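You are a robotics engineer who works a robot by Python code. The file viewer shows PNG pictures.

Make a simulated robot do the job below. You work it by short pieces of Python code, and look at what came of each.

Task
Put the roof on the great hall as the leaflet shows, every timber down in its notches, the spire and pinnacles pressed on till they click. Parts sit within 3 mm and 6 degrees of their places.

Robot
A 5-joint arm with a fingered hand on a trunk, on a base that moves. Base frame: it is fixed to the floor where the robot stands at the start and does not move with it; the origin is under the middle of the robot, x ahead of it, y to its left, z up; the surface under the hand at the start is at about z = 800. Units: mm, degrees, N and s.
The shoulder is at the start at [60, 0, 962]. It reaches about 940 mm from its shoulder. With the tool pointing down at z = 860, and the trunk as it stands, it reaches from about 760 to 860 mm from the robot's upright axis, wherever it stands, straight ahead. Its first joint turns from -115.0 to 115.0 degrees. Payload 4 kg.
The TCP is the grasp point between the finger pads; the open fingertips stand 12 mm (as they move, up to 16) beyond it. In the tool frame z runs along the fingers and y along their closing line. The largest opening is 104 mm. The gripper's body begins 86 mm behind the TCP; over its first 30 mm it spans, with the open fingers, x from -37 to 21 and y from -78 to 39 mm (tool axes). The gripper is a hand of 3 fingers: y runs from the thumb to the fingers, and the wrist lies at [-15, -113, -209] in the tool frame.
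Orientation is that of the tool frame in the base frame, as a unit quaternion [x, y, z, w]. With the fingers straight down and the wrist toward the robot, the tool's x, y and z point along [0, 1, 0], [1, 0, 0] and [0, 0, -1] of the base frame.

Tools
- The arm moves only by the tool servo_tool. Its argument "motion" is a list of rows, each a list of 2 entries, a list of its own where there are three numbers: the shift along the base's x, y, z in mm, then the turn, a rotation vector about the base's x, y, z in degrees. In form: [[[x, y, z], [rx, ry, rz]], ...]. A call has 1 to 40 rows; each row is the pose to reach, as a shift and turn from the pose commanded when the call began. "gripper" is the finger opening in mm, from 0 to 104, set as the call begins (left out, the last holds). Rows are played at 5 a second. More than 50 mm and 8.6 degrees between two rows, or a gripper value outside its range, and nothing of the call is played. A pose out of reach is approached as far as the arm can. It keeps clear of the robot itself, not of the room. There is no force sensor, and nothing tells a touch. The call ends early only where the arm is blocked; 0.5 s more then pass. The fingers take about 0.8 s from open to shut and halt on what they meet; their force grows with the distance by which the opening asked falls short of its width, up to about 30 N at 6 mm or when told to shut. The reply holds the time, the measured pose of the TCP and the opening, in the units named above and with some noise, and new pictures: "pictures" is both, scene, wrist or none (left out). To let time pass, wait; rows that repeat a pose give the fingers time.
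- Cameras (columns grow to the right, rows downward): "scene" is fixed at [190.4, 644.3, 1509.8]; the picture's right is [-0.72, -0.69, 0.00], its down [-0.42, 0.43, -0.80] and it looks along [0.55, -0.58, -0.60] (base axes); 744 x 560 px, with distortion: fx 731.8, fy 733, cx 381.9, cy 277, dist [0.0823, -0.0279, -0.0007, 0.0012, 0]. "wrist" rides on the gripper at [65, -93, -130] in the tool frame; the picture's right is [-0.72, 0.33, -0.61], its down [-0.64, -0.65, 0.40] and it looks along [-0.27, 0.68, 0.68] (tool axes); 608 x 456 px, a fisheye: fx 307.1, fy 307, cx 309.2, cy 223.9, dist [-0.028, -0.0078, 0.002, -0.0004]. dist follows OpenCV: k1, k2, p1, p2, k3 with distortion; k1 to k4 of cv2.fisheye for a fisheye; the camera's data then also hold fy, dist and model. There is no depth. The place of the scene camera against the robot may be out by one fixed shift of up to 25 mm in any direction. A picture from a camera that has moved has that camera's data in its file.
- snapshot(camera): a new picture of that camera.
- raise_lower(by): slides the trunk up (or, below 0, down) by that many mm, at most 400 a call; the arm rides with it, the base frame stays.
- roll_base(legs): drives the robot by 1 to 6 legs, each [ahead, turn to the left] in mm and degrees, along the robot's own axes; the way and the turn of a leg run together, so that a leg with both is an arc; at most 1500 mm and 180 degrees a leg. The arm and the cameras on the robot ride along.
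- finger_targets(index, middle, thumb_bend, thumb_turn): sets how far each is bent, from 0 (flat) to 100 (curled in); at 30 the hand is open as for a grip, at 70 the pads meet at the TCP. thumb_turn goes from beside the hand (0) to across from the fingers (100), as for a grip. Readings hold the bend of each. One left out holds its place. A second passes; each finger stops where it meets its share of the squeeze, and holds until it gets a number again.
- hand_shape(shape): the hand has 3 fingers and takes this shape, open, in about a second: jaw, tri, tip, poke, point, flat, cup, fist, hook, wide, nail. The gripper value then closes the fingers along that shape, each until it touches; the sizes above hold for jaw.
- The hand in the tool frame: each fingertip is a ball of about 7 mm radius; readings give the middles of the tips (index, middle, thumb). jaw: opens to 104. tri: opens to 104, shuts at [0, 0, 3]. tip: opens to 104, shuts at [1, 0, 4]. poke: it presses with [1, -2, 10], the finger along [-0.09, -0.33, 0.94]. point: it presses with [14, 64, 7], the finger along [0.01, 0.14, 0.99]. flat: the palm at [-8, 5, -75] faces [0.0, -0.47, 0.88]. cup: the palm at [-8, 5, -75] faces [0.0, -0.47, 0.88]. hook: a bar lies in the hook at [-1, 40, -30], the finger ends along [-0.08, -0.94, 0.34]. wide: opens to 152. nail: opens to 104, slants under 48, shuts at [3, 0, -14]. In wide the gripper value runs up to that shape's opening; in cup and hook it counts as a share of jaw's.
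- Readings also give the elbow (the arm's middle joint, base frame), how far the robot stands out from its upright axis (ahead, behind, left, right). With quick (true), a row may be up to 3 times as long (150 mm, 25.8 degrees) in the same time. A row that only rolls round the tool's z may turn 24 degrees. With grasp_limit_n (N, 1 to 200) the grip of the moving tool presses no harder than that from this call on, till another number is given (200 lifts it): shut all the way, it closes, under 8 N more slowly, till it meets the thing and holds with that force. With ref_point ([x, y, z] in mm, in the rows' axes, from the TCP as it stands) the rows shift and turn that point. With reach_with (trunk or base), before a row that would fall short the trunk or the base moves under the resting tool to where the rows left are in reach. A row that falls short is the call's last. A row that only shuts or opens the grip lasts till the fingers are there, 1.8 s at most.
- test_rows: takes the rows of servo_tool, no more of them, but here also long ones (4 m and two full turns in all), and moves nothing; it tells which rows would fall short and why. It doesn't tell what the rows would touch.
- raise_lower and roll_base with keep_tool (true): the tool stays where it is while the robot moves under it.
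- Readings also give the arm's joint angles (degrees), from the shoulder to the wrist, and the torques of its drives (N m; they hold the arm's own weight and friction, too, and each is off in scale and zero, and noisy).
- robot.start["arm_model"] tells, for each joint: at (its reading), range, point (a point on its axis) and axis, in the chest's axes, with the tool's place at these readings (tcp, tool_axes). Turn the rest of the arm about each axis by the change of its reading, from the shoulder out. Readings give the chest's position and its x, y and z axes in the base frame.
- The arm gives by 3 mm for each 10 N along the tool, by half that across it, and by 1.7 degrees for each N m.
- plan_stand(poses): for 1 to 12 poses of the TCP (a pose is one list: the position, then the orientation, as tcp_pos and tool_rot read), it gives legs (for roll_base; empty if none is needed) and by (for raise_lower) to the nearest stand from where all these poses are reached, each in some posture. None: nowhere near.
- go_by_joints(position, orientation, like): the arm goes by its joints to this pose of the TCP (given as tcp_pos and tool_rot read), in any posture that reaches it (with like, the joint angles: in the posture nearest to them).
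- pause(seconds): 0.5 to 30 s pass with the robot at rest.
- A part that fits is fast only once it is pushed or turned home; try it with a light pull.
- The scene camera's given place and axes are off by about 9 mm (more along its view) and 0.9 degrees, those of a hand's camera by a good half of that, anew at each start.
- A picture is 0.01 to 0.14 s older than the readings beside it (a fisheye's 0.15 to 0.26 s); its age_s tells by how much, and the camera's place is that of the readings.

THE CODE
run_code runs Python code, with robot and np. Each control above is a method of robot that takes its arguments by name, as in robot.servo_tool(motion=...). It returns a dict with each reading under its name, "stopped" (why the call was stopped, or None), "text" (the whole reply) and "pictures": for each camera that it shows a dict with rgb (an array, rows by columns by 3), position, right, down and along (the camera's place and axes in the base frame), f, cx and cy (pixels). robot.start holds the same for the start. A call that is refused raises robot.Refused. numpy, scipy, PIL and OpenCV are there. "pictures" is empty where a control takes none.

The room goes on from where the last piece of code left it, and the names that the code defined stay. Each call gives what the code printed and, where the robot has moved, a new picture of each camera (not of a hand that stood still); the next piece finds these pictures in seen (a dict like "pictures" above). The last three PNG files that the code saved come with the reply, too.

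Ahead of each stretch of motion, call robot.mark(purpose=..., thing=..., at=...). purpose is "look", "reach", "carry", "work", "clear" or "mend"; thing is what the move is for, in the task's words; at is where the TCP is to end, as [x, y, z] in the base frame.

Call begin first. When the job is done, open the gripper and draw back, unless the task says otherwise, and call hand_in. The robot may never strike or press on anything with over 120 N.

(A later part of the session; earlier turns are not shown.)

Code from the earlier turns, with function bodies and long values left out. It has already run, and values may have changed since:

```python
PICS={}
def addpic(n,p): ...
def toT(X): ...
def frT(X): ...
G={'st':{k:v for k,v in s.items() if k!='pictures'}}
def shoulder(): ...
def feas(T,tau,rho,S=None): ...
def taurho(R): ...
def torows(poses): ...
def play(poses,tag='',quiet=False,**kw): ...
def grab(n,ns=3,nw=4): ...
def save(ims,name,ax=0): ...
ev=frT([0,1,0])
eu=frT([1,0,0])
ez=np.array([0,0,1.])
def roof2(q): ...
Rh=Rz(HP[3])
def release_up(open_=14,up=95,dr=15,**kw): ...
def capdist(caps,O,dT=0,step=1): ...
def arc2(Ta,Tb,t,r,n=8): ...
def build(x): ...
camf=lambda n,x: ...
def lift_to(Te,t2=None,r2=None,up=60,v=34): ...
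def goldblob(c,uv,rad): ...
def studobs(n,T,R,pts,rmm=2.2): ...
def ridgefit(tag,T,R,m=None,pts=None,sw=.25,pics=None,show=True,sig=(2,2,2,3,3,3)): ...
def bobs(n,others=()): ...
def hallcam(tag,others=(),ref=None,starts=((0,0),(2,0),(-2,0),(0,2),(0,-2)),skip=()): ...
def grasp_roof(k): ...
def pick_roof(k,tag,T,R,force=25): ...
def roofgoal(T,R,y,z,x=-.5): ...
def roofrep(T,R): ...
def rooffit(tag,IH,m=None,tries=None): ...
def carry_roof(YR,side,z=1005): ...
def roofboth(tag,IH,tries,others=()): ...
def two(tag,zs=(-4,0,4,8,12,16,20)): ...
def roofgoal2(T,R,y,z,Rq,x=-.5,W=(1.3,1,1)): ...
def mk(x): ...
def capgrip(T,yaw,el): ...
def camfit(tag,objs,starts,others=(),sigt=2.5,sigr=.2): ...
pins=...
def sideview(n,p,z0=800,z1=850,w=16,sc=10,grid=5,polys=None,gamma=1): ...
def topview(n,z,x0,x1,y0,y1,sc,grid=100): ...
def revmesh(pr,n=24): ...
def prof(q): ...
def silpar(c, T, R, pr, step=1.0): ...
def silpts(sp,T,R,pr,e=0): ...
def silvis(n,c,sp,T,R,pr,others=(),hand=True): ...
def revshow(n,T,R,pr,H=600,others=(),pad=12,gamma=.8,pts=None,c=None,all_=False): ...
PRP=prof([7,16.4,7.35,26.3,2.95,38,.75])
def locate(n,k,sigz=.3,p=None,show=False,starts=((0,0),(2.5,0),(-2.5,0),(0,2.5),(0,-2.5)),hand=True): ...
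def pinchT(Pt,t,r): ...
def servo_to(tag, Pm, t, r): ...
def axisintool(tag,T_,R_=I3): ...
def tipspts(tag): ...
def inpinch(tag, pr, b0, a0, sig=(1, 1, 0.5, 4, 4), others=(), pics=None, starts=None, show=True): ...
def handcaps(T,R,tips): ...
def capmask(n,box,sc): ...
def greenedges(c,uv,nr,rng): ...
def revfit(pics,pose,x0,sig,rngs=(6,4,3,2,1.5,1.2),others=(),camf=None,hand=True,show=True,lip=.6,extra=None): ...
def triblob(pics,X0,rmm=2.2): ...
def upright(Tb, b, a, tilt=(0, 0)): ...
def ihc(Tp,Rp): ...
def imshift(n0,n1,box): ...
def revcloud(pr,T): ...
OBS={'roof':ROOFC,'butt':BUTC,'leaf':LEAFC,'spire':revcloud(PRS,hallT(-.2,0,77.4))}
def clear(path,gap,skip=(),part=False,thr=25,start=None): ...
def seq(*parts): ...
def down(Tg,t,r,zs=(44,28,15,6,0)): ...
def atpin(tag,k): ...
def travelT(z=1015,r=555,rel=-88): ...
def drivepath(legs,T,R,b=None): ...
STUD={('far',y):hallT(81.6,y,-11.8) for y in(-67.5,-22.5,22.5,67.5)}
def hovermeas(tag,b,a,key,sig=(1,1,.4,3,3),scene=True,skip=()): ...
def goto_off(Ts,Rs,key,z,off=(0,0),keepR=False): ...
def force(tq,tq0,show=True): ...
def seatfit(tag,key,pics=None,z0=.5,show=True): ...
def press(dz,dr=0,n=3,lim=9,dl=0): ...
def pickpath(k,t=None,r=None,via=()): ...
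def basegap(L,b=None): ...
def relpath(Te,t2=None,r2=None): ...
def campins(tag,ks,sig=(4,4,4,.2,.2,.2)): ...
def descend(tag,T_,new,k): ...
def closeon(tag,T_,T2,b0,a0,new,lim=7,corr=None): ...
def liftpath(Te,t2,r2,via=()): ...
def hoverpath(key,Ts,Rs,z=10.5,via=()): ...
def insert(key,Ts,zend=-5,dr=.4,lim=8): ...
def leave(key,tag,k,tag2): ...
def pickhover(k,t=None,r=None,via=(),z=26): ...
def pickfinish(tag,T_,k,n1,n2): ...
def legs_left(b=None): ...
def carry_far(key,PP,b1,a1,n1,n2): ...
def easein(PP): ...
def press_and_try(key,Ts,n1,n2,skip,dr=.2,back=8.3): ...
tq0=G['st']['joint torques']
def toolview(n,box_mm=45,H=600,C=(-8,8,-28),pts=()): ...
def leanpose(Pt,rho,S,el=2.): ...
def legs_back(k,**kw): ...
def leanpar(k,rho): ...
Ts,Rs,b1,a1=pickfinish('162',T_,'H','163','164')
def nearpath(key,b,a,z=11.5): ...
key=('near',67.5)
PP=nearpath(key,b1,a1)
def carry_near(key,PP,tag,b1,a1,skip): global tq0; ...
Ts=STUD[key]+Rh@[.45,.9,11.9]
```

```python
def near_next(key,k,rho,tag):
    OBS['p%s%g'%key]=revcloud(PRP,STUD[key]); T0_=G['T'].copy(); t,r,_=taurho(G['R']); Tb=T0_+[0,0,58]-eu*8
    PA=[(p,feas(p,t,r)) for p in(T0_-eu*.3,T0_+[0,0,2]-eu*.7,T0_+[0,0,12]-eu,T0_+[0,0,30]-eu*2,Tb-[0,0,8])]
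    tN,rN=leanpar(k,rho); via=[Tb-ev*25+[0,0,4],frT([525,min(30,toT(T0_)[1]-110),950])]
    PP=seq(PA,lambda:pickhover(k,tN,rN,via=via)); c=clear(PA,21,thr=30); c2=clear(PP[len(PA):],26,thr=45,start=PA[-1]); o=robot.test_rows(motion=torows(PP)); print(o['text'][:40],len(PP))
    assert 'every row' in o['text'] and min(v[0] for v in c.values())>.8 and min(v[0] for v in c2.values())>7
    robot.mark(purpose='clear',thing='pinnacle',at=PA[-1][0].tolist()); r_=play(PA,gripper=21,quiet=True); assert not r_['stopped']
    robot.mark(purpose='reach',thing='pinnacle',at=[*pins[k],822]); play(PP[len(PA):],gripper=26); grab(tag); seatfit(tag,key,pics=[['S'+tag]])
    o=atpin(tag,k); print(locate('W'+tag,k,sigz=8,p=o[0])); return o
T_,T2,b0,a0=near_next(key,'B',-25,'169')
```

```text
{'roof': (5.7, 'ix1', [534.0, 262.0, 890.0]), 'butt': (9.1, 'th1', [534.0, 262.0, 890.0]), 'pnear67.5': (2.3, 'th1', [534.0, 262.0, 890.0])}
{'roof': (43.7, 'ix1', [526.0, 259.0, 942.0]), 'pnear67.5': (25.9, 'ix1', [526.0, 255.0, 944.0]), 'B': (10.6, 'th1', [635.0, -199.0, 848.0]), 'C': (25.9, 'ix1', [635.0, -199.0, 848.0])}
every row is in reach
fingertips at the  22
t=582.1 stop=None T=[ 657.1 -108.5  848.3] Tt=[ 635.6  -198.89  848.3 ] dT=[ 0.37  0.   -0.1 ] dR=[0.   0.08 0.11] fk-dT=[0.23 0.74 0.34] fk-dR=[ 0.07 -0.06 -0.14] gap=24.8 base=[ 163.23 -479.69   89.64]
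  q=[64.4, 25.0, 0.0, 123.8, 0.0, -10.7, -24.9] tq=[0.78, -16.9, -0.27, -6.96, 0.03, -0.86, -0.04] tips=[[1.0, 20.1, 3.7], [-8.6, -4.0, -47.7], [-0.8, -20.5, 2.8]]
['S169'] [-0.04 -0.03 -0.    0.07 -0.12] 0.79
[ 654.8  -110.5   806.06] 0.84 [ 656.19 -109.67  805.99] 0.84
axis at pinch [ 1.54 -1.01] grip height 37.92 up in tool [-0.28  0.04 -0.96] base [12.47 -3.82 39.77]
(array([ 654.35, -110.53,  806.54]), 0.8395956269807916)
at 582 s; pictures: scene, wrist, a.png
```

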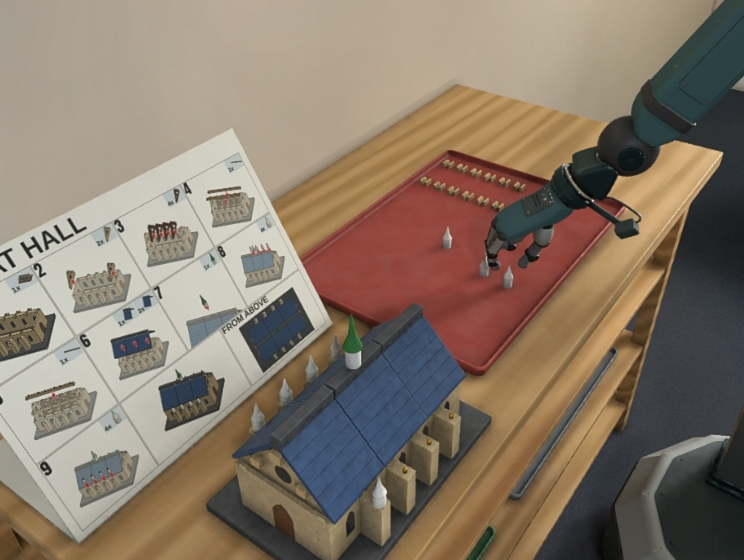

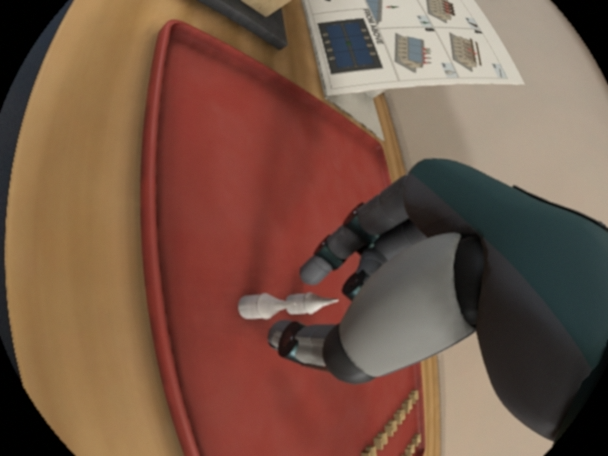

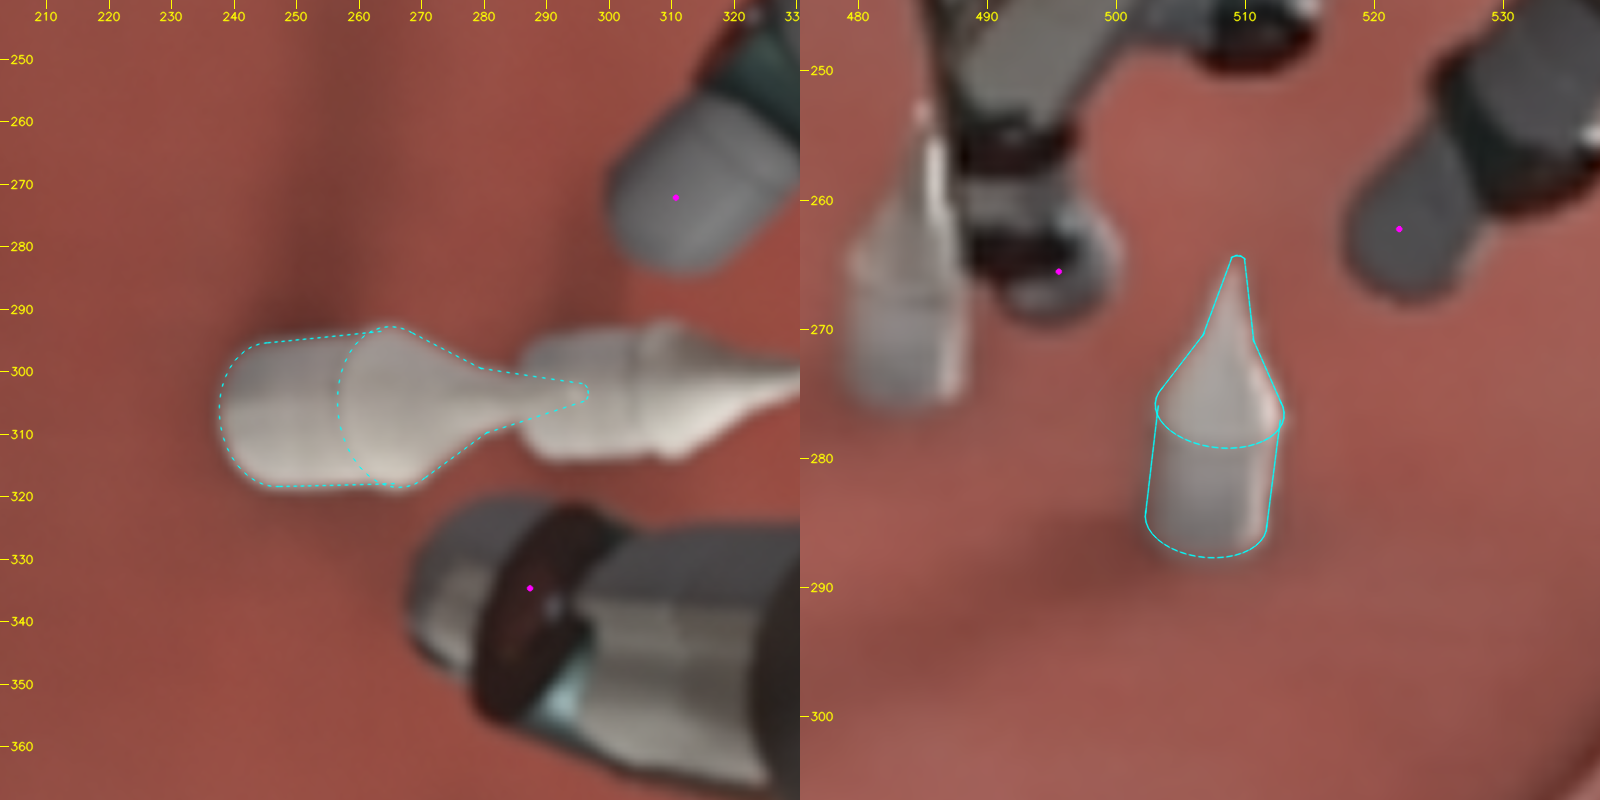

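```python
PC=np.array([.6,-1.5,3.4])
Ts,Rs,b1,a1=pickfinish('169',T_,'B','170','171')
del OBS['B']; key=('near',22.5); PP=nearpath(key,b1,a1)
```

```text
shift [ -1.56  -0.08 -25.92]
t=583.2 stop=None T=[ 655.7 -108.2  821.6] Tt=[ 634.26 -198.4   821.6 ] dT=[ 0.53  0.38 -0.88] dR=[0.11 0.05 0.  ] fk-dT=[-0.43  0.14  1.37] fk-dR=[-0.03 -0.03 -0.05] gap=24.8 base=[ 163.22 -479.78   89.65]
  q=[64.3, 28.6, 0.0, 124.1, 0.0, -14.6, -24.9] tq=[0.47, -17.15, -0.33, -6.96, 0.07, -0.84, 0.02] tips=[[1.0, 20.1, 3.7], [-8.6, -4.0, -47.7], [-0.8, -20.5, 2.8]]
[ 654.69 -108.88  806.04] 0.88 [ 656.08 -109.7   805.97] 0.8
axis at pinch [0.28 0.58] grip height 13.46 up in tool [-0.28  0.04 -0.96] base [ 4.67 -1.41 16.31]
corr None
t=584.3 stop=None T=[ 655.7 -108.1  821.9] Tt=[ 634.27 -198.3   821.9 ] dT=[ 0.53  0.48 -0.58] dR=[ 0.11  0.05 -0.  ] fk-dT=[-0.45  0.13  1.02] fk-dR=[-0.03 -0.03 -0.05] gap=11.6 base=[ 163.23 -479.69   89.65]
  q=[64.3, 28.6, 0.0, 124.1, 0.0, -14.6, -24.9] tq=[0.51, -16.7, -0.31, -6.86, 0.05, -0.82, 0.0] tips=[[1.1, 12.4, 2.3], [-8.6, -2.6, -48.6], [0.4, -11.5, 3.2]]
score 0.84 base [ 657.69 -109.44  807.13] tilt (table) [-3.05 -0.22]
axis at pinch [-0.41  1.09] grip height 12.74 up in tool [-0.25 -0.   -0.97] base [ 3.35 -0.36 15.74]
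hover [535.28 216.17 899.99] 39.09395150714837 -23.144368908600974 pinch az 77.9938483145514
{'C': (24.1, 'ix1', [634.0, -199.0, 827.0]), 'roof': (4.8, 'part', [535.0, 216.0, 900.0]), 'pnear67.5': (15.3, 'ix2', [535.0, 216.0, 900.0]), 'butt': (8.7, 'part', [535.0, 216.0, 900.0])}
{'roof': (3.9, 'ix1', [536.0, 216.0, 891.0]), 'butt': (4.0, 'ix1', [536.0, 216.0, 887.0]), 'pnear67.5': (11.3, 'ix2', [536.0, 216.0, 887.0])}
every row is in reach
fingerti 19
at 584 s; pictures: scene, wrist, a.png
```

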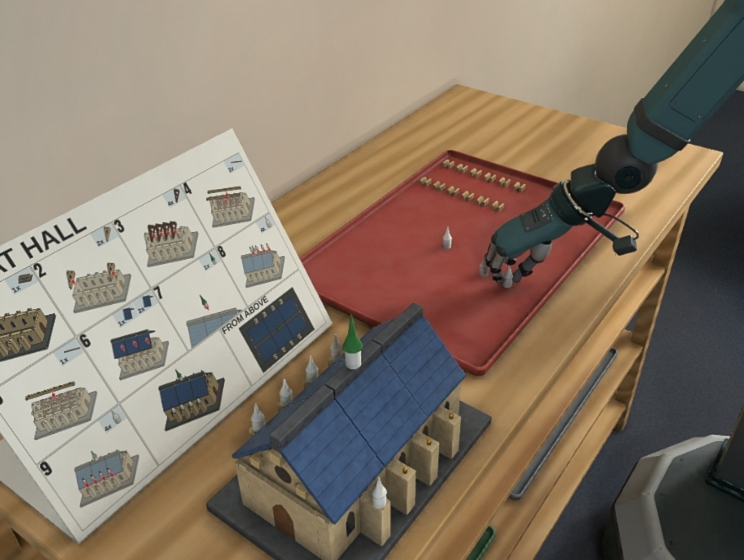

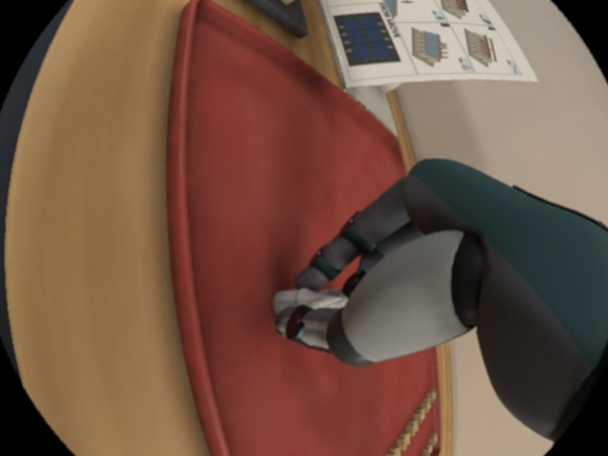

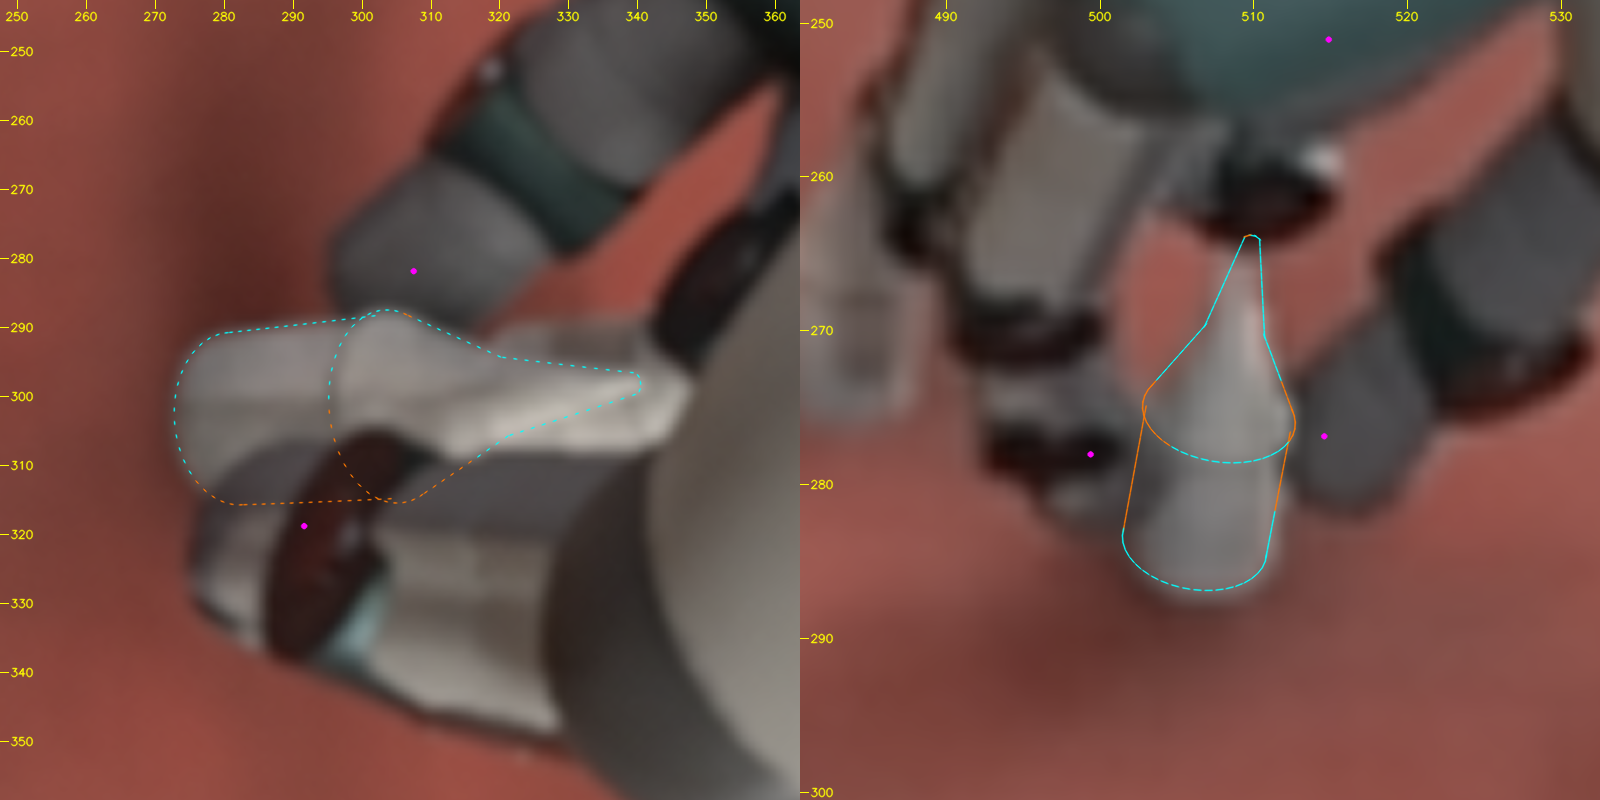

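```python
a00=np.array([-.28,.04,-.959]); a00/=np.linalg.norm(a00)
Ts,Rs,b1,a1=inpinch('171',PRP,PC-a00*13.4,a00,sig=(1,1,.3,1,1),pics=['W171','S171'])
PP=nearpath(key,b1,a1)
Ts,Rs,b3,a3=carry_near(key,PP,'172',b1,a1,(0,1,4,5,6,7))
```

```text
score 0.74 base [ 657.59 -109.5   806.85] tilt (table) [-1.14 -0.25]
axis at pinch [-0.68  1.28] grip height 13.1 up in tool [-0.27  0.02 -0.96] base [ 3.47 -0.47 16.  ]
hover [534.88 215.96 900.26] 40.79864158446609 -24.504858125393906 pinch az 79.13692427299246
{'C': (24.1, 'ix1', [634.0, -199.0, 827.0]), 'roof': (4.9, 'part', [535.0, 216.0, 900.0]), 'pnear67.5': (16.3, 'ix2', [535.0, 216.0, 900.0]), 'butt': (8.9, 'part', [535.0, 216.0, 900.0])}
{'roof': (4.4, 'ix1', [536.0, 216.0, 891.0]), 'butt': (4.5, 'ix1', [536.0, 216.0, 888.0]), 'pnear67.5': (12.8, 'ix2', [536.0, 216.0, 888.0])}
every row is in reach
fingerti 19
t=588.4 stop=None T=[500.8 287.4 901. ] Tt=[535.92 214.91 901.  ] dT=[ 1.18 -0.9   0.74] dR=[ 0.1  -0.01  0.02] fk-dT=[-0.26  2.24  1.15] fk-dR=[ 0.06 -0.12  0.01] gap=10.1 base=[ 163.13 -479.67   89.65]
  q=[29.9, 49.0, 0.0, 68.6, 0.0, 21.4, -24.6] tq=[0.51, -25.71, -0.37, -10.21, 0.02, -0.88, 0.02] tips=[[-0.7, 12.9, 4.7], [-7.5, -3.2, -54.1], [1.4, -12.2, 2.8]]
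hall score 0.74 studs 1 cam err [0.27 0.32 0.6 ] [ 0.07 -0.12 -0.14] tool-cmd [1.41 0.18 1.67]
score 0.82 base [502.22 289.94 885.95] tilt (table) [ 0.9  -0.85]
axis at pinch [-1.09  2.61] grip height 12.86 up in tool [-0.29  0.01 -0.96] base [ 3.25  1.   15.71]
  W only: off stud [ 0.85  1.6  13.54]
score 0.78 base [501.83 289.63 886.27] tilt (table) [ 1.01 -0.78]
axis at pinch [-0.71  2.3 ] grip height 12.43 up in tool [-0.29  0.01 -0.96] base [ 3.52  0.67 15.29]
  both: off stud [ 0.42  1.34 13.86]
[(1, [0.21, 0.15]), (2, [0.11, -0.4])]
at 588 s; pictures: scene, wrist, a.png
```

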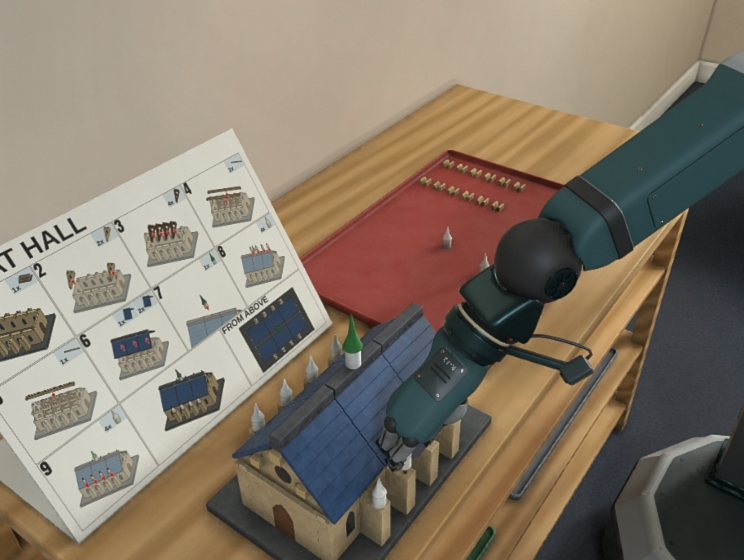

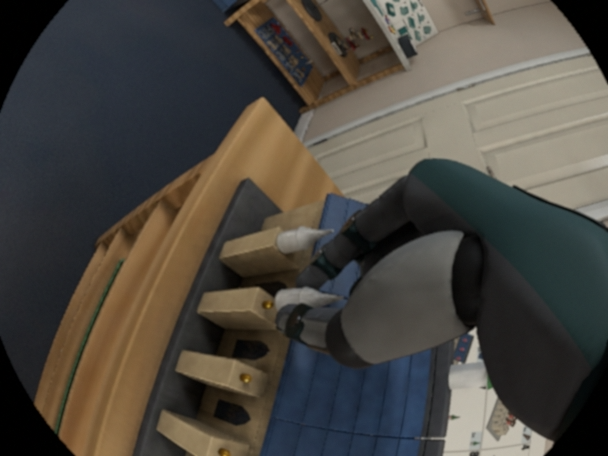

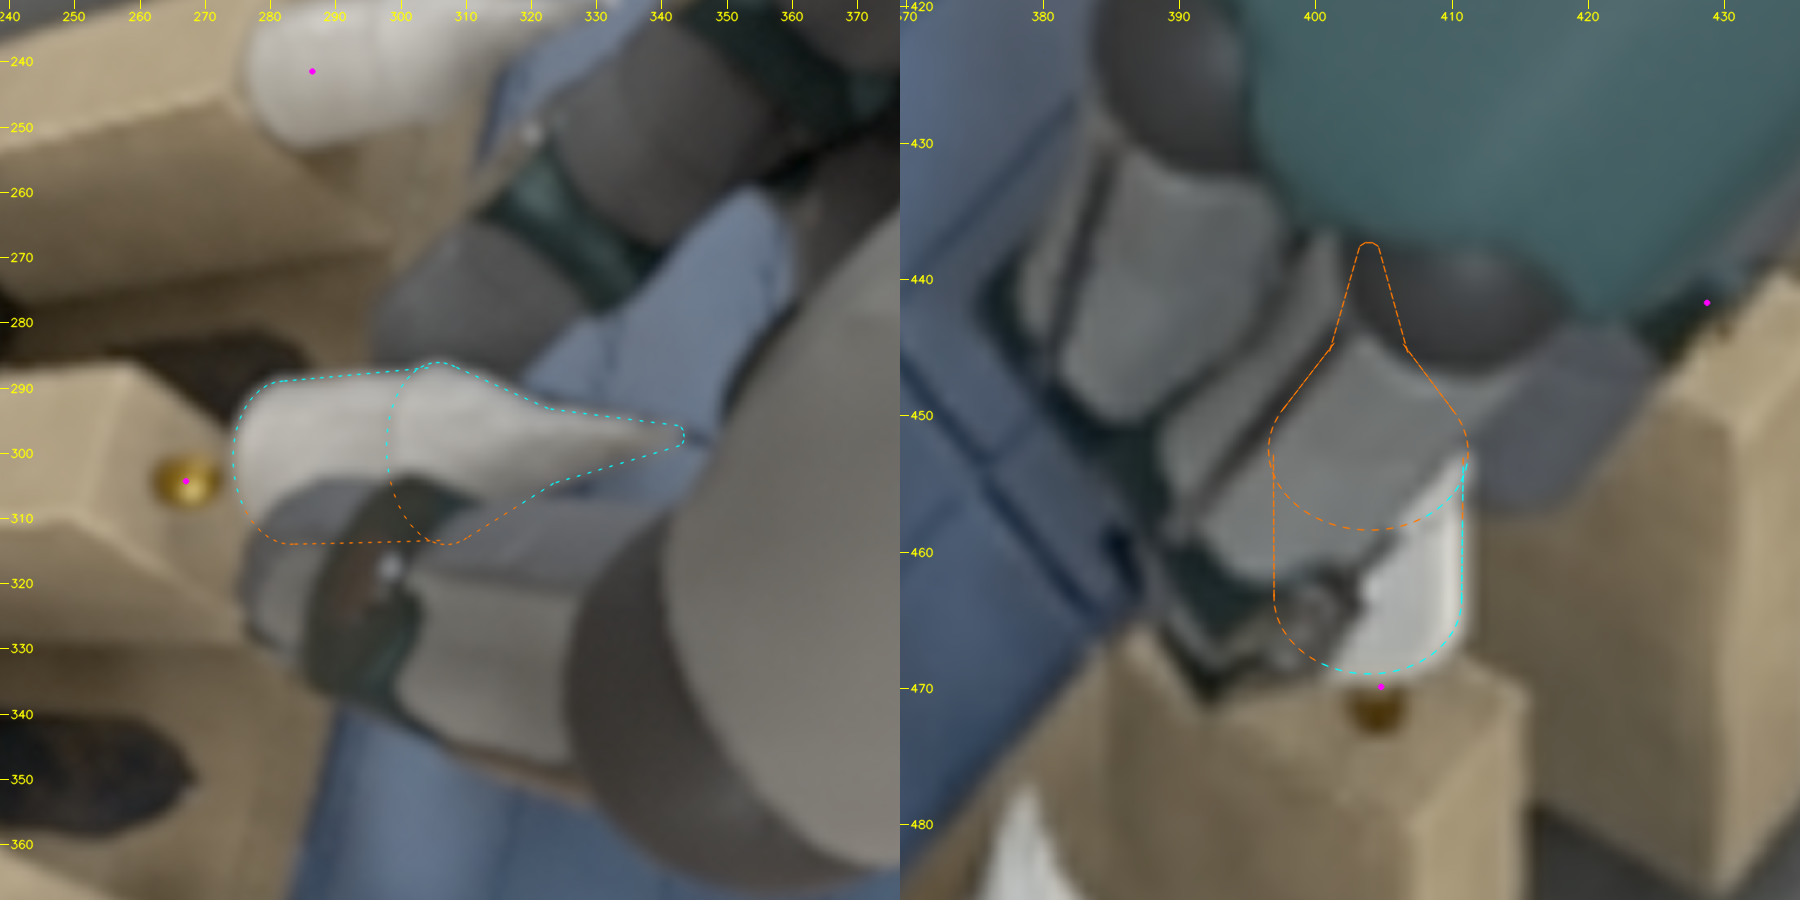

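```python
def press_and_try(key,Ts,n1,n2,skip,dr=.2,zend=-7.5):
    t,r,_=taurho(G['R']); T0_=G['T'].copy(); off=Ts-STUD[key]; d=np.r_[(T0_-shoulder())[:2],0]; d/=np.linalg.norm(d); z0=off[2]; lat=-np.r_[off[:2],0]
    zs=[z0-2]+[z for z in(8.5,5.5,2.5,-1,-4.5) if z<z0-3]+[zend]; ps=[T0_+lat+d*dr*np.clip((8-z)/6,0,1)+ez*(z-z0) for z in zs]
    robot.mark(purpose='work',thing='pinnacle',at=(T0_+lat-ez*z0).tolist())
    play([(p,feas(p,t,r)) for p in ps],gripper=0,grasp_limit_n=8); f=force(G['st']['joint torques'],tq0)
    grab(n1); hallcam(n1,skip=skip); o=seatfit(n1,key,pics=[['W'+n1]]); im=revshow('W'+n1,STUD[key],Rh,PRP,H=700,pad=25,gamma=.7); save([im],'a.png',1)
    assert o[-1][2]<.55 and 8<f[0]<17, 'not seated'
    f=press(zend-1.3,0,n=3,lim=8); grab(n2); hallcam(n2,skip=skip); o2=seatfit(n2,key,pics=[['W'+n2]]); print('HOLDS' if f[0]<-2 and o2[-1][2]-o[-1][2]<.4 else 'CHECK')
    save([im,revshow('W'+n2,STUD[key],Rh,PRP,H=700,pad=25,gamma=.7)],'a.png',1)
Ts=STUD[key]+Rh@[.35,1.2,13.8]
press_and_try(key,Ts,'173','174',(0,1,4,5,6,7))
```

```text
t=590.3 stop=None T=[500.6 286.3 883.4] Tt=[535.57 213.84 883.4 ] dT=[ 1.08 -0.95  4.44] dR=[ 0.21 -0.12  0.07] fk-dT=[0.62 1.97 0.74] fk-dR=[ 0.09 -0.07  0.01] gap=9.5 base=[ 164.12 -480.52   89.66]
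  q=[29.9, 50.2, 0.0, 69.6, 0.0, 19.1, -24.6] tq=[2.2, -18.59, -0.33, -4.8, 0.04, 0.31, -0.04] tips=[[-0.2, 12.1, 4.0], [-8.1, -3.2, -57.6], [1.2, -10.8, 2.8]]
force on hand: up 9.7  outward 1.3  left 2.3 res [ 0.23 -0.44  0.03]
hall score 0.77 studs 1 cam err [-0.66 -0.35 -1.51] [ 0.09 -0.16  0.07] tool-cmd [0.56 0.37 4.3 ]
['W173'] [-0.02  0.08  0.2   0.38 -0.1 ] 0.89
t=591.3 stop=None T=[498.5 287.6 886.5] Tt=[533.67 215.42 886.5 ] dT=[-1.02  0.35 -1.26] dR=[-0.13 -0.11 -0.08] fk-dT=[-1.27  1.28 -0.71] fk-dR=[0.09 0.06 0.15] gap=8.7 base=[ 161.69 -479.17   89.65]
  q=[29.8, 50.0, 0.0, 69.4, 0.0, 19.8, -24.6] tq=[1.16, -26.86, -0.37, -12.05, 0.03, -1.01, 0.02] tips=[[-0.2, 12.1, 4.0], [-8.1, -3.2, -57.6], [1.2, -10.8, 2.8]]
force on hand: up -2.3  outward 0.2  left 0.9 res [-0.47  0.88 -0.06]
hall score 0.77 studs 1 cam err [ 0.59  0.06 -1.57] [ 0.07 -0.17 -0.05] tool-cmd [ 0.6   0.25 -2.91]
['W174'] [-0.04  0.09  0.17  0.48  0.14] 0.89
HOLDS
at 591 s; pictures: scene, wrist, a.png
```

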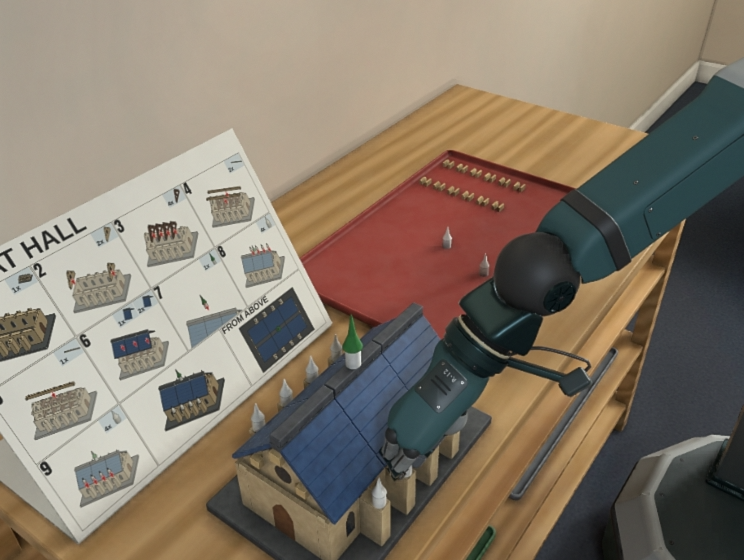

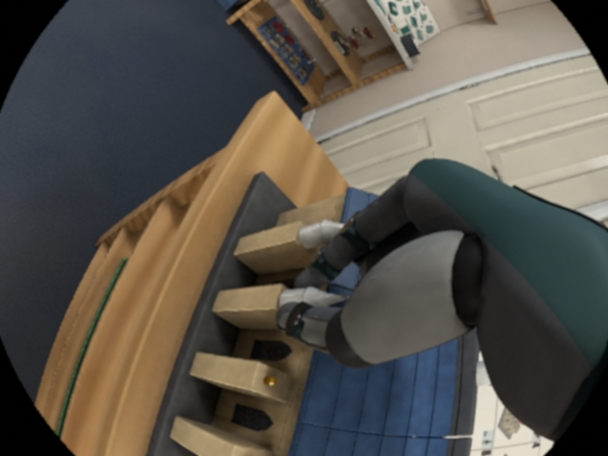

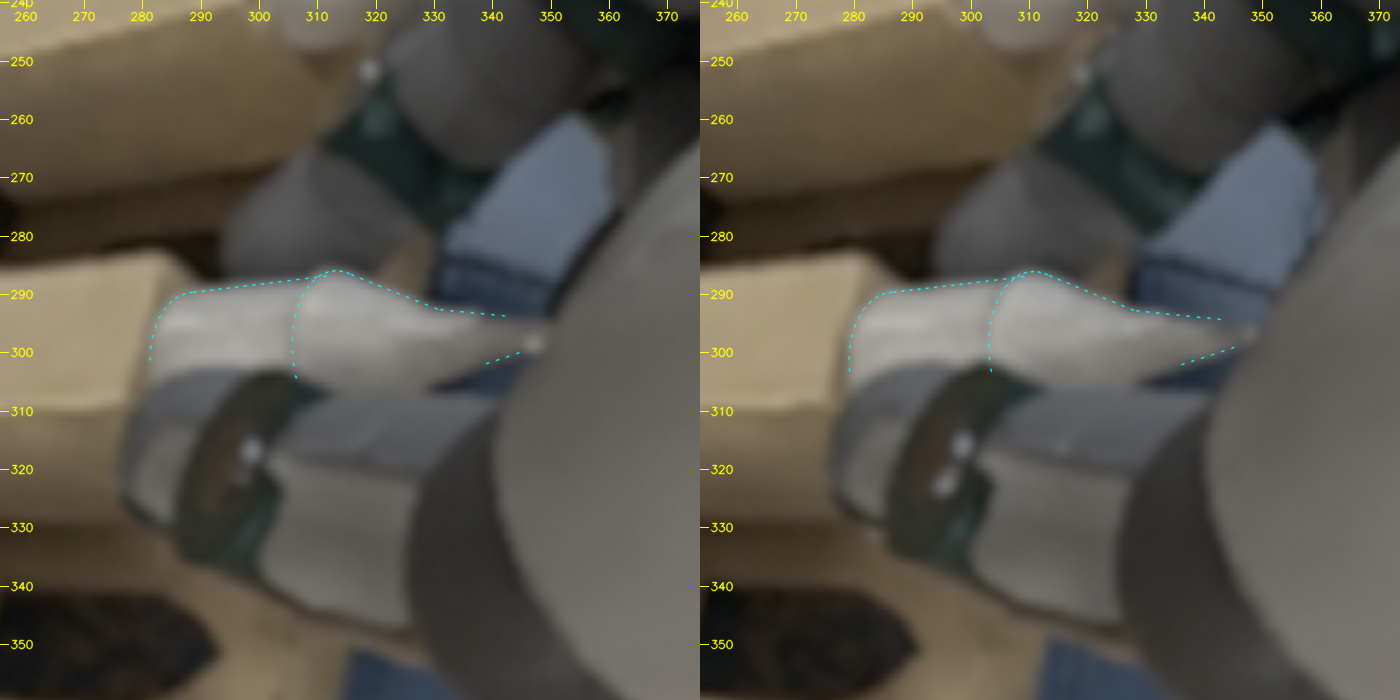

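```python
f=press(-1.8,0,n=1,lim=8); grab('175'); hallcam('175',skip=(0,1,4,5,6,7)); o=seatfit('175',key,pics=[['W175']])
```

```text
t=591.7 stop=None T=[499.6 288.4 887.4] Tt=[534.88 216.06 887.4 ] dT=[ 0.08  1.15 -2.16] dR=[-0.15 -0.11  0.25] fk-dT=[-1.25 -0.06 -0.25] fk-dR=[ 0.08  0.06 -0.07] gap=8.7 base=[ 161.84 -478.78   89.65]
  q=[29.9, 49.8, 0.0, 69.5, 0.0, 19.9, -24.6] tq=[2.68, -30.56, -0.36, -13.77, 0.01, -1.27, -0.1] tips=[[-0.2, 12.1, 4.0], [-8.1, -3.2, -57.6], [1.2, -10.8, 2.8]]
force on hand: up -7.6  outward 2.0  left 3.0 res [-0.4   0.74 -0.05]
hall score 0.73 studs 1 cam err [-0.47 -0.01 -1.15] [ 0.18 -0.31 -0.14] tool-cmd [ 0.94 -0.36  0.54]
['W175'] [ 0.21 -0.28  1.69  0.73  0.43] 0.41
at 592 s; pictures: scene, wrist
```

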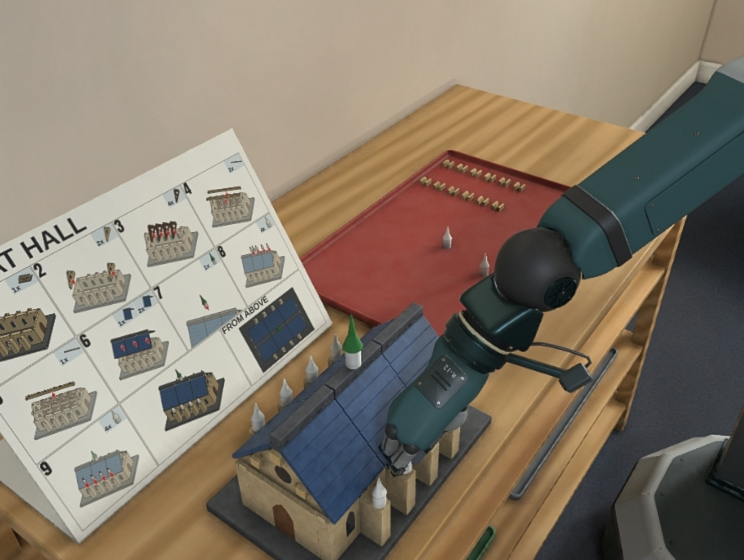

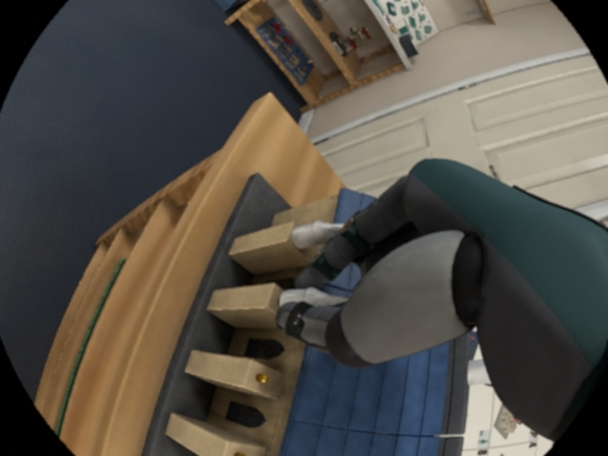

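```python
grab('176'); print(PICS['W176']['r'].keys()); Ts,Rs,b4,a4=hovermeas('176',b3+a3*2,a3,key,sig=(1,1,1.5,2,2),skip=(0,1,4,5,6,7))
```

```text
dict_keys(['stopped', 'text', 'taken'])
hall score 0.77 studs 1 cam err [ 0.13 -0.21 -0.72] [ 0.15 -0.18 -0.06] tool-cmd [ 1.19 -0.41  0.68]
score 0.87 base [502.02 287.72 877.93] tilt (table) [ 1.91 -1.84]
axis at pinch [-1.28  1.97] grip height 9.25 up in tool [-0.31 -0.   -0.95] base [ 2.21  0.48 12.19]
  W only: off stud [ 0.35 -0.57  5.52]
score 0.89 base [502.21 287.91 877.68] tilt (table) [ 2.26 -1.74]
axis at pinch [-1.54  2.18] grip height 9.58 up in tool [-0.32  0.   -0.95] base [ 2.11  0.67 12.48]
  both: off stud [ 0.56 -0.41  5.27]
[(2, [-0.04, -0.47])]
at 592 s; pictures: a.png
```

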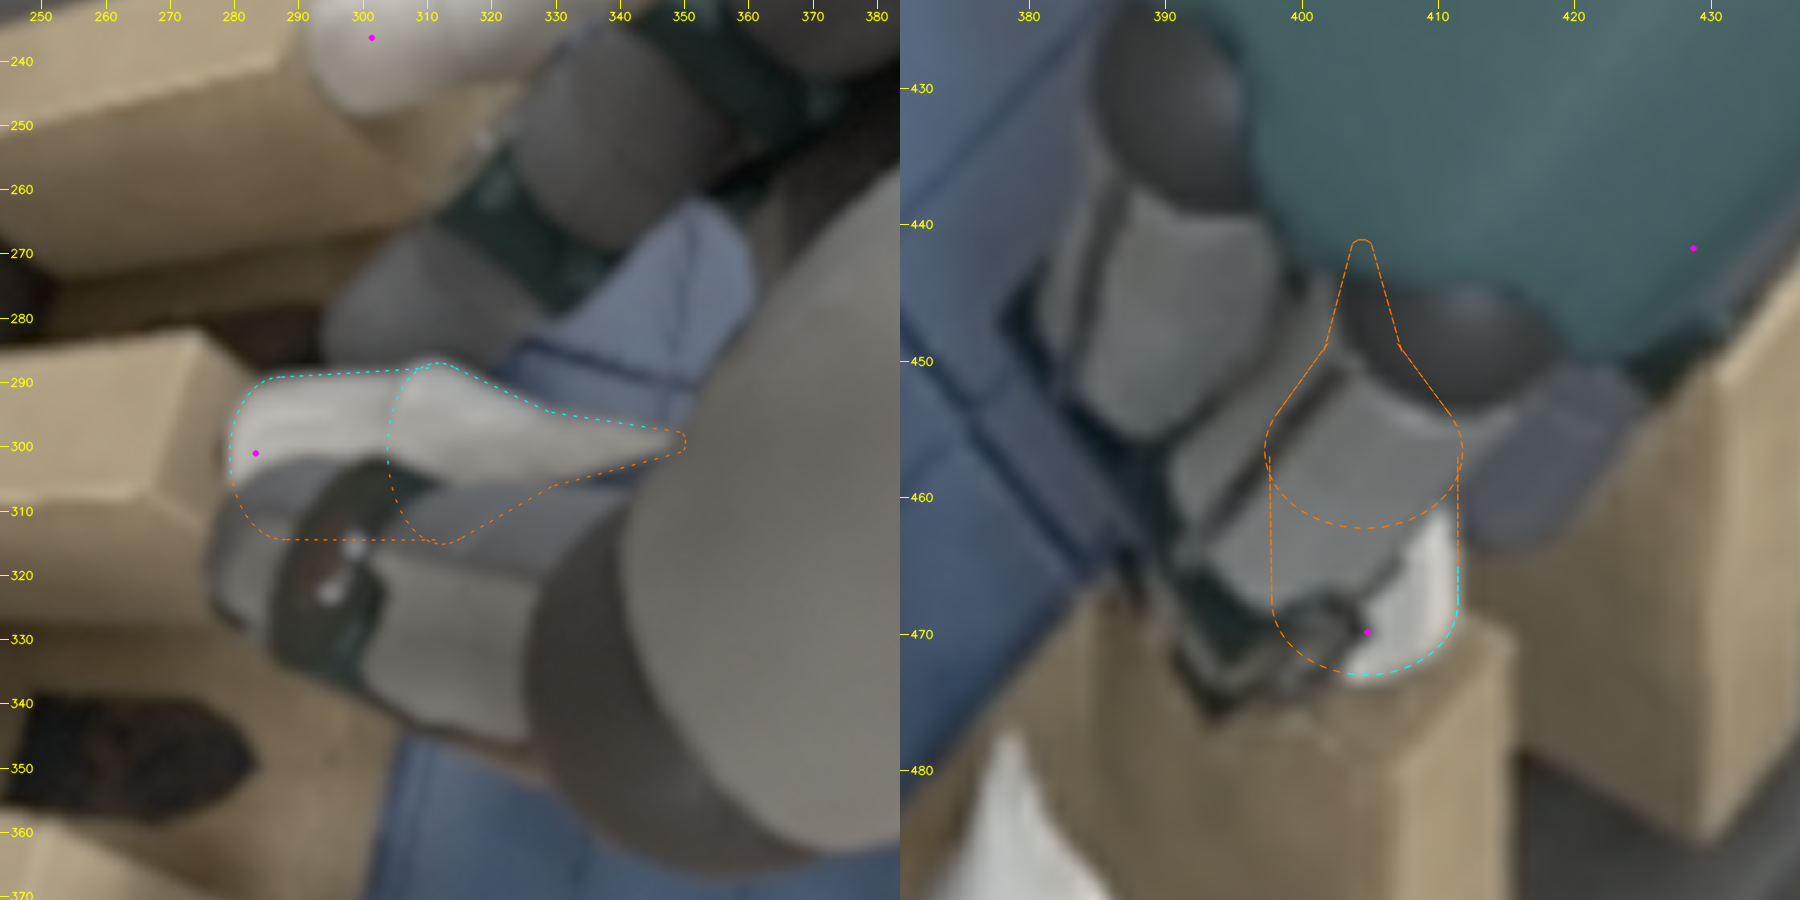

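```python
import inspect
grab('177'); f=force(G['st']['joint torques'],tq0); print(G['st'].get('opening'), {k:G['st'][k] for k in G['st'] if k not in('text','pictures')})
Ts,Rs,b5,a5=hovermeas('177',b4,a4,key,sig=(1,1,1,2,2),skip=(0,1))
print(b5,a5,Rh.T@Rs[:,2], (PC[2]-b5[2])/a5[2])
```

```text
force on hand: up -7.6  outward 2.0  left 3.0 res [-0.4   0.74 -0.05]
None {'stopped': None, 't': 591.7, 'tcp_pos': [499.6, 288.4, 887.4], 'tool_rot': [0.025, 0.99, 0.005, 0.138], 'finger_gap': 8.7, 'shape': 'tip', 'bend': [65.0, 100.0, 67.0, 100.0], 'fingertips': [[-0.2, 12.1, 4.0], [-8.1, -3.2, -57.6], [1.2, -10.8, 2.8]], 'joint angles': [29.9, 49.8, 0.0, 69.5, 0.0, 19.9, -24.6], 'joint torques': [2.68, -30.56, -0.36, -13.77, 0.01, -1.27, -0.1], 'elbow': [327.8, -131.3, 1231.4], "joints allow a turn about the tool's z of": [0.0, 0.0], 'trunk travel left (down, up)': [-555.0, 435.0], 'robot x, y, heading': [228.2, -453.5, 97.6], 'stands out': [743.0, 286.0, 326.0, 388.0], 'chest position': [226.9, -451.6, 1041.3], 'chest axes': [[-0.1331, 0.9911, -0.0007], [-0.9911, -0.1331, 0.0001], [0.0, 0.0007, 1.0]]}
hall score 0.77 studs 1 cam err [ 0.12 -0.22 -0.76] [ 0.16 -0.19 -0.06] tool-cmd [ 1.19 -0.41  0.66]
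score 0.87 base [502.1  287.8  877.78] tilt (table) [ 2.38 -1.68]
axis at pinch [-1.43  2.08] grip height 9.43 up in tool [-0.32  0.   -0.95] base [ 2.19  0.55 12.33]
  W only: off stud [ 0.43 -0.51  5.38]
score 0.89 base [502.21 287.91 877.62] tilt (table) [ 2.48 -1.64]
axis at pinch [-1.57  2.21] grip height 9.63 up in tool [-0.32  0.   -0.95] base [ 2.13  0.67 12.52]
  both: off stud [ 0.56 -0.41  5.21]
[(2, [-0.01, -0.49])]
[ 2.13  0.67 12.52] [-0.32  0.   -0.95] [ 0.04 -0.03  1.  ] 9.631552703042995
at 592 s; pictures: a.png
```

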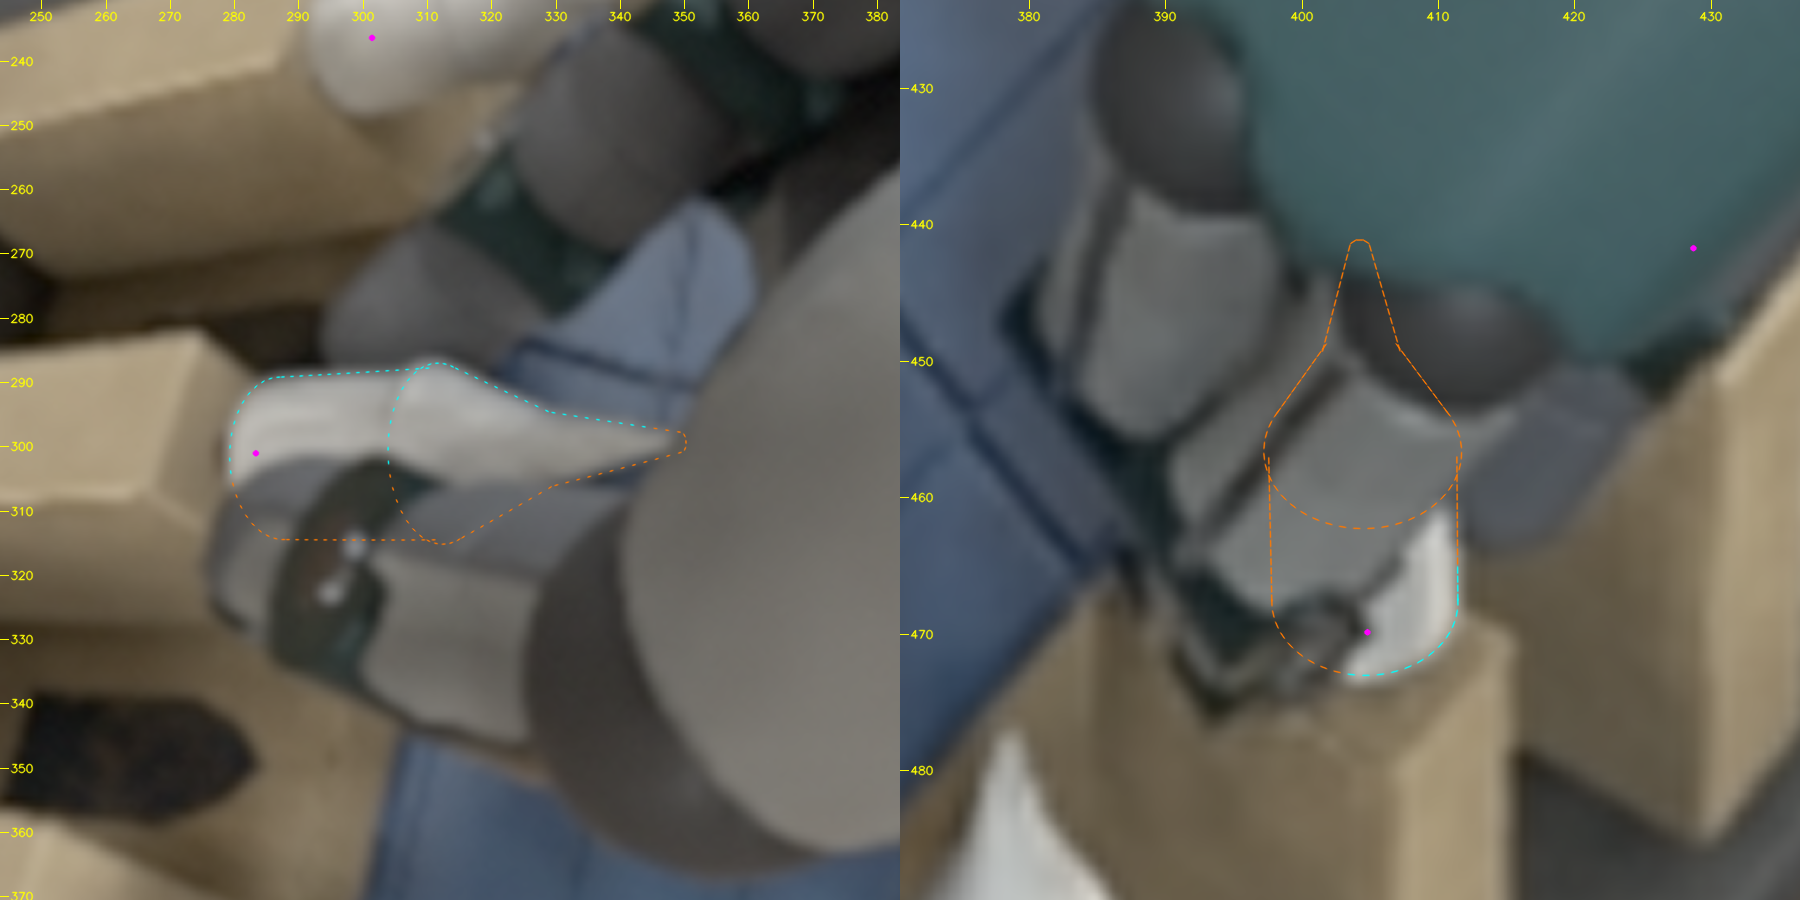

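```python
r=robot.snapshot(camera='wrist'); print([k for k in r]); print(r['text'][:600])
print(G['T'], G['st']['tcp_pos'])
for k in ('W172','W173','W174','W175','W176'):
    p=PICS[k] if 'PICS' in globals() and k in PICS else None
    if p is not None: print(k,p['st']['joint torques'],p['st']['tcp_pos'],p['cmd'][0],p['st']['finger_gap'],p['st']['fingertips'])
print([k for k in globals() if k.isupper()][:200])
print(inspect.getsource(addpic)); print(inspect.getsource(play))
```

```text
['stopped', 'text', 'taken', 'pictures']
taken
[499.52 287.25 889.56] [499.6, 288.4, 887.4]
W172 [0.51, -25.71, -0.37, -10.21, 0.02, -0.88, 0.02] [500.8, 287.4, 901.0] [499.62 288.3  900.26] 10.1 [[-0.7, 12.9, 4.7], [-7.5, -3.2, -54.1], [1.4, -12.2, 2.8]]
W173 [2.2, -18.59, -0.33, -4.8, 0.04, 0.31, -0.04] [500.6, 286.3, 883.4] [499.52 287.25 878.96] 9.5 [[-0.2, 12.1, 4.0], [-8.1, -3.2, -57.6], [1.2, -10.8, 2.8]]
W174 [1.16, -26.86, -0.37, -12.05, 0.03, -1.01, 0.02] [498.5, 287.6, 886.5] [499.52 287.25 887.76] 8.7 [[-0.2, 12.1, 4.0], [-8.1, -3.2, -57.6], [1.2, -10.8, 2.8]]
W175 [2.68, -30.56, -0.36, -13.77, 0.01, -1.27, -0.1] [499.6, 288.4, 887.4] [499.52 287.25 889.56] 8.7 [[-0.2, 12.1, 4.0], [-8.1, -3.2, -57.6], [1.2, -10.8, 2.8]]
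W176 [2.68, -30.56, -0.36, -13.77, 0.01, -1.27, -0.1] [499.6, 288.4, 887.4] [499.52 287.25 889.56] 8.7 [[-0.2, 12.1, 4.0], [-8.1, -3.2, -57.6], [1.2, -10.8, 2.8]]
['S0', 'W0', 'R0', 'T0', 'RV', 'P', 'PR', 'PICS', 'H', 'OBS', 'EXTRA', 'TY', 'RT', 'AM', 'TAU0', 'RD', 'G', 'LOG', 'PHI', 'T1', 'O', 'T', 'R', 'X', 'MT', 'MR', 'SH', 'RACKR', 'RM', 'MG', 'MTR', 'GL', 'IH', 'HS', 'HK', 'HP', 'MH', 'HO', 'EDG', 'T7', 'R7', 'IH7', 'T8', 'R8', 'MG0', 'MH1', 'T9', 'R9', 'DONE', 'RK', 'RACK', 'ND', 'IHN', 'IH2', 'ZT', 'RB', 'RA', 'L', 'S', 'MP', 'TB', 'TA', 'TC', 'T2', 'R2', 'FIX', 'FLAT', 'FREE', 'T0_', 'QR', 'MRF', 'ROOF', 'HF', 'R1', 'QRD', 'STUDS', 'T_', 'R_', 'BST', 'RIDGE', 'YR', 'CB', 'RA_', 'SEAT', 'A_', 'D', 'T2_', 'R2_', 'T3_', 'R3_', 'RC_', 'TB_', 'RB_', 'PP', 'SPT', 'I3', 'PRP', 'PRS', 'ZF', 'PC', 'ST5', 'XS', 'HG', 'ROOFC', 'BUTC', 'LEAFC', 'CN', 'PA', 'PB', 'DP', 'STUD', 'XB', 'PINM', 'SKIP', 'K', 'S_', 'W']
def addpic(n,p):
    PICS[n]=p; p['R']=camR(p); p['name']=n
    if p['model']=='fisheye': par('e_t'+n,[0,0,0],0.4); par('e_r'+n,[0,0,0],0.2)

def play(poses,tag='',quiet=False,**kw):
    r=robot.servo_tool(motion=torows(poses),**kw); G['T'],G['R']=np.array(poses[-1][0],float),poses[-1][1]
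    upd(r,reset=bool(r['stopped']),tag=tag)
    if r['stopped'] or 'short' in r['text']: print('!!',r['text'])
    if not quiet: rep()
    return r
at 592 s; pictures: none, as the robot has not moved
```

```python
Te,te,re=goto_off(Ts,Rs,key,10.); print(taurho(G['R'])[:2],te,re,Te-G['T'])
T0_=G['T'].copy(); Re=feas(Te,te,re)
PP=[(T0_+[0,0,2.5],G['R']),(Te-[0,0,.4],Re),(Te,Re)]
clear(PP,9); clear([(Te-[0,0,10.5],Re)],9,start=PP[-1])
print(robot.test_rows(motion=torows(PP))['text'][:60])
```

```text
(np.float64(40.79864158446606), np.float64(-24.504858125393913)) 40.724956043428236 -29.06734718926451 [-1.14  0.38  4.66]
{'roof': (5.4, 'ix1', [535.0, 215.0, 892.0]), 'butt': (8.6, 'ix1', [535.0, 215.0, 892.0]), 'pnear67.5': (15.1, 'ix2', [535.0, 215.0, 892.0])}
{'roof': (7.0, 'ix1', [534.0, 215.0, 891.0]), 'butt': (0.4, 'ix1', [534.0, 215.0, 884.0]), 'pnear67.5': (11.5, 'md3', [534.0, 215.0, 884.0])}
every row is in reach
fingertips at the last pose, as now be
at 592 s; pictures: scene, wrist
```

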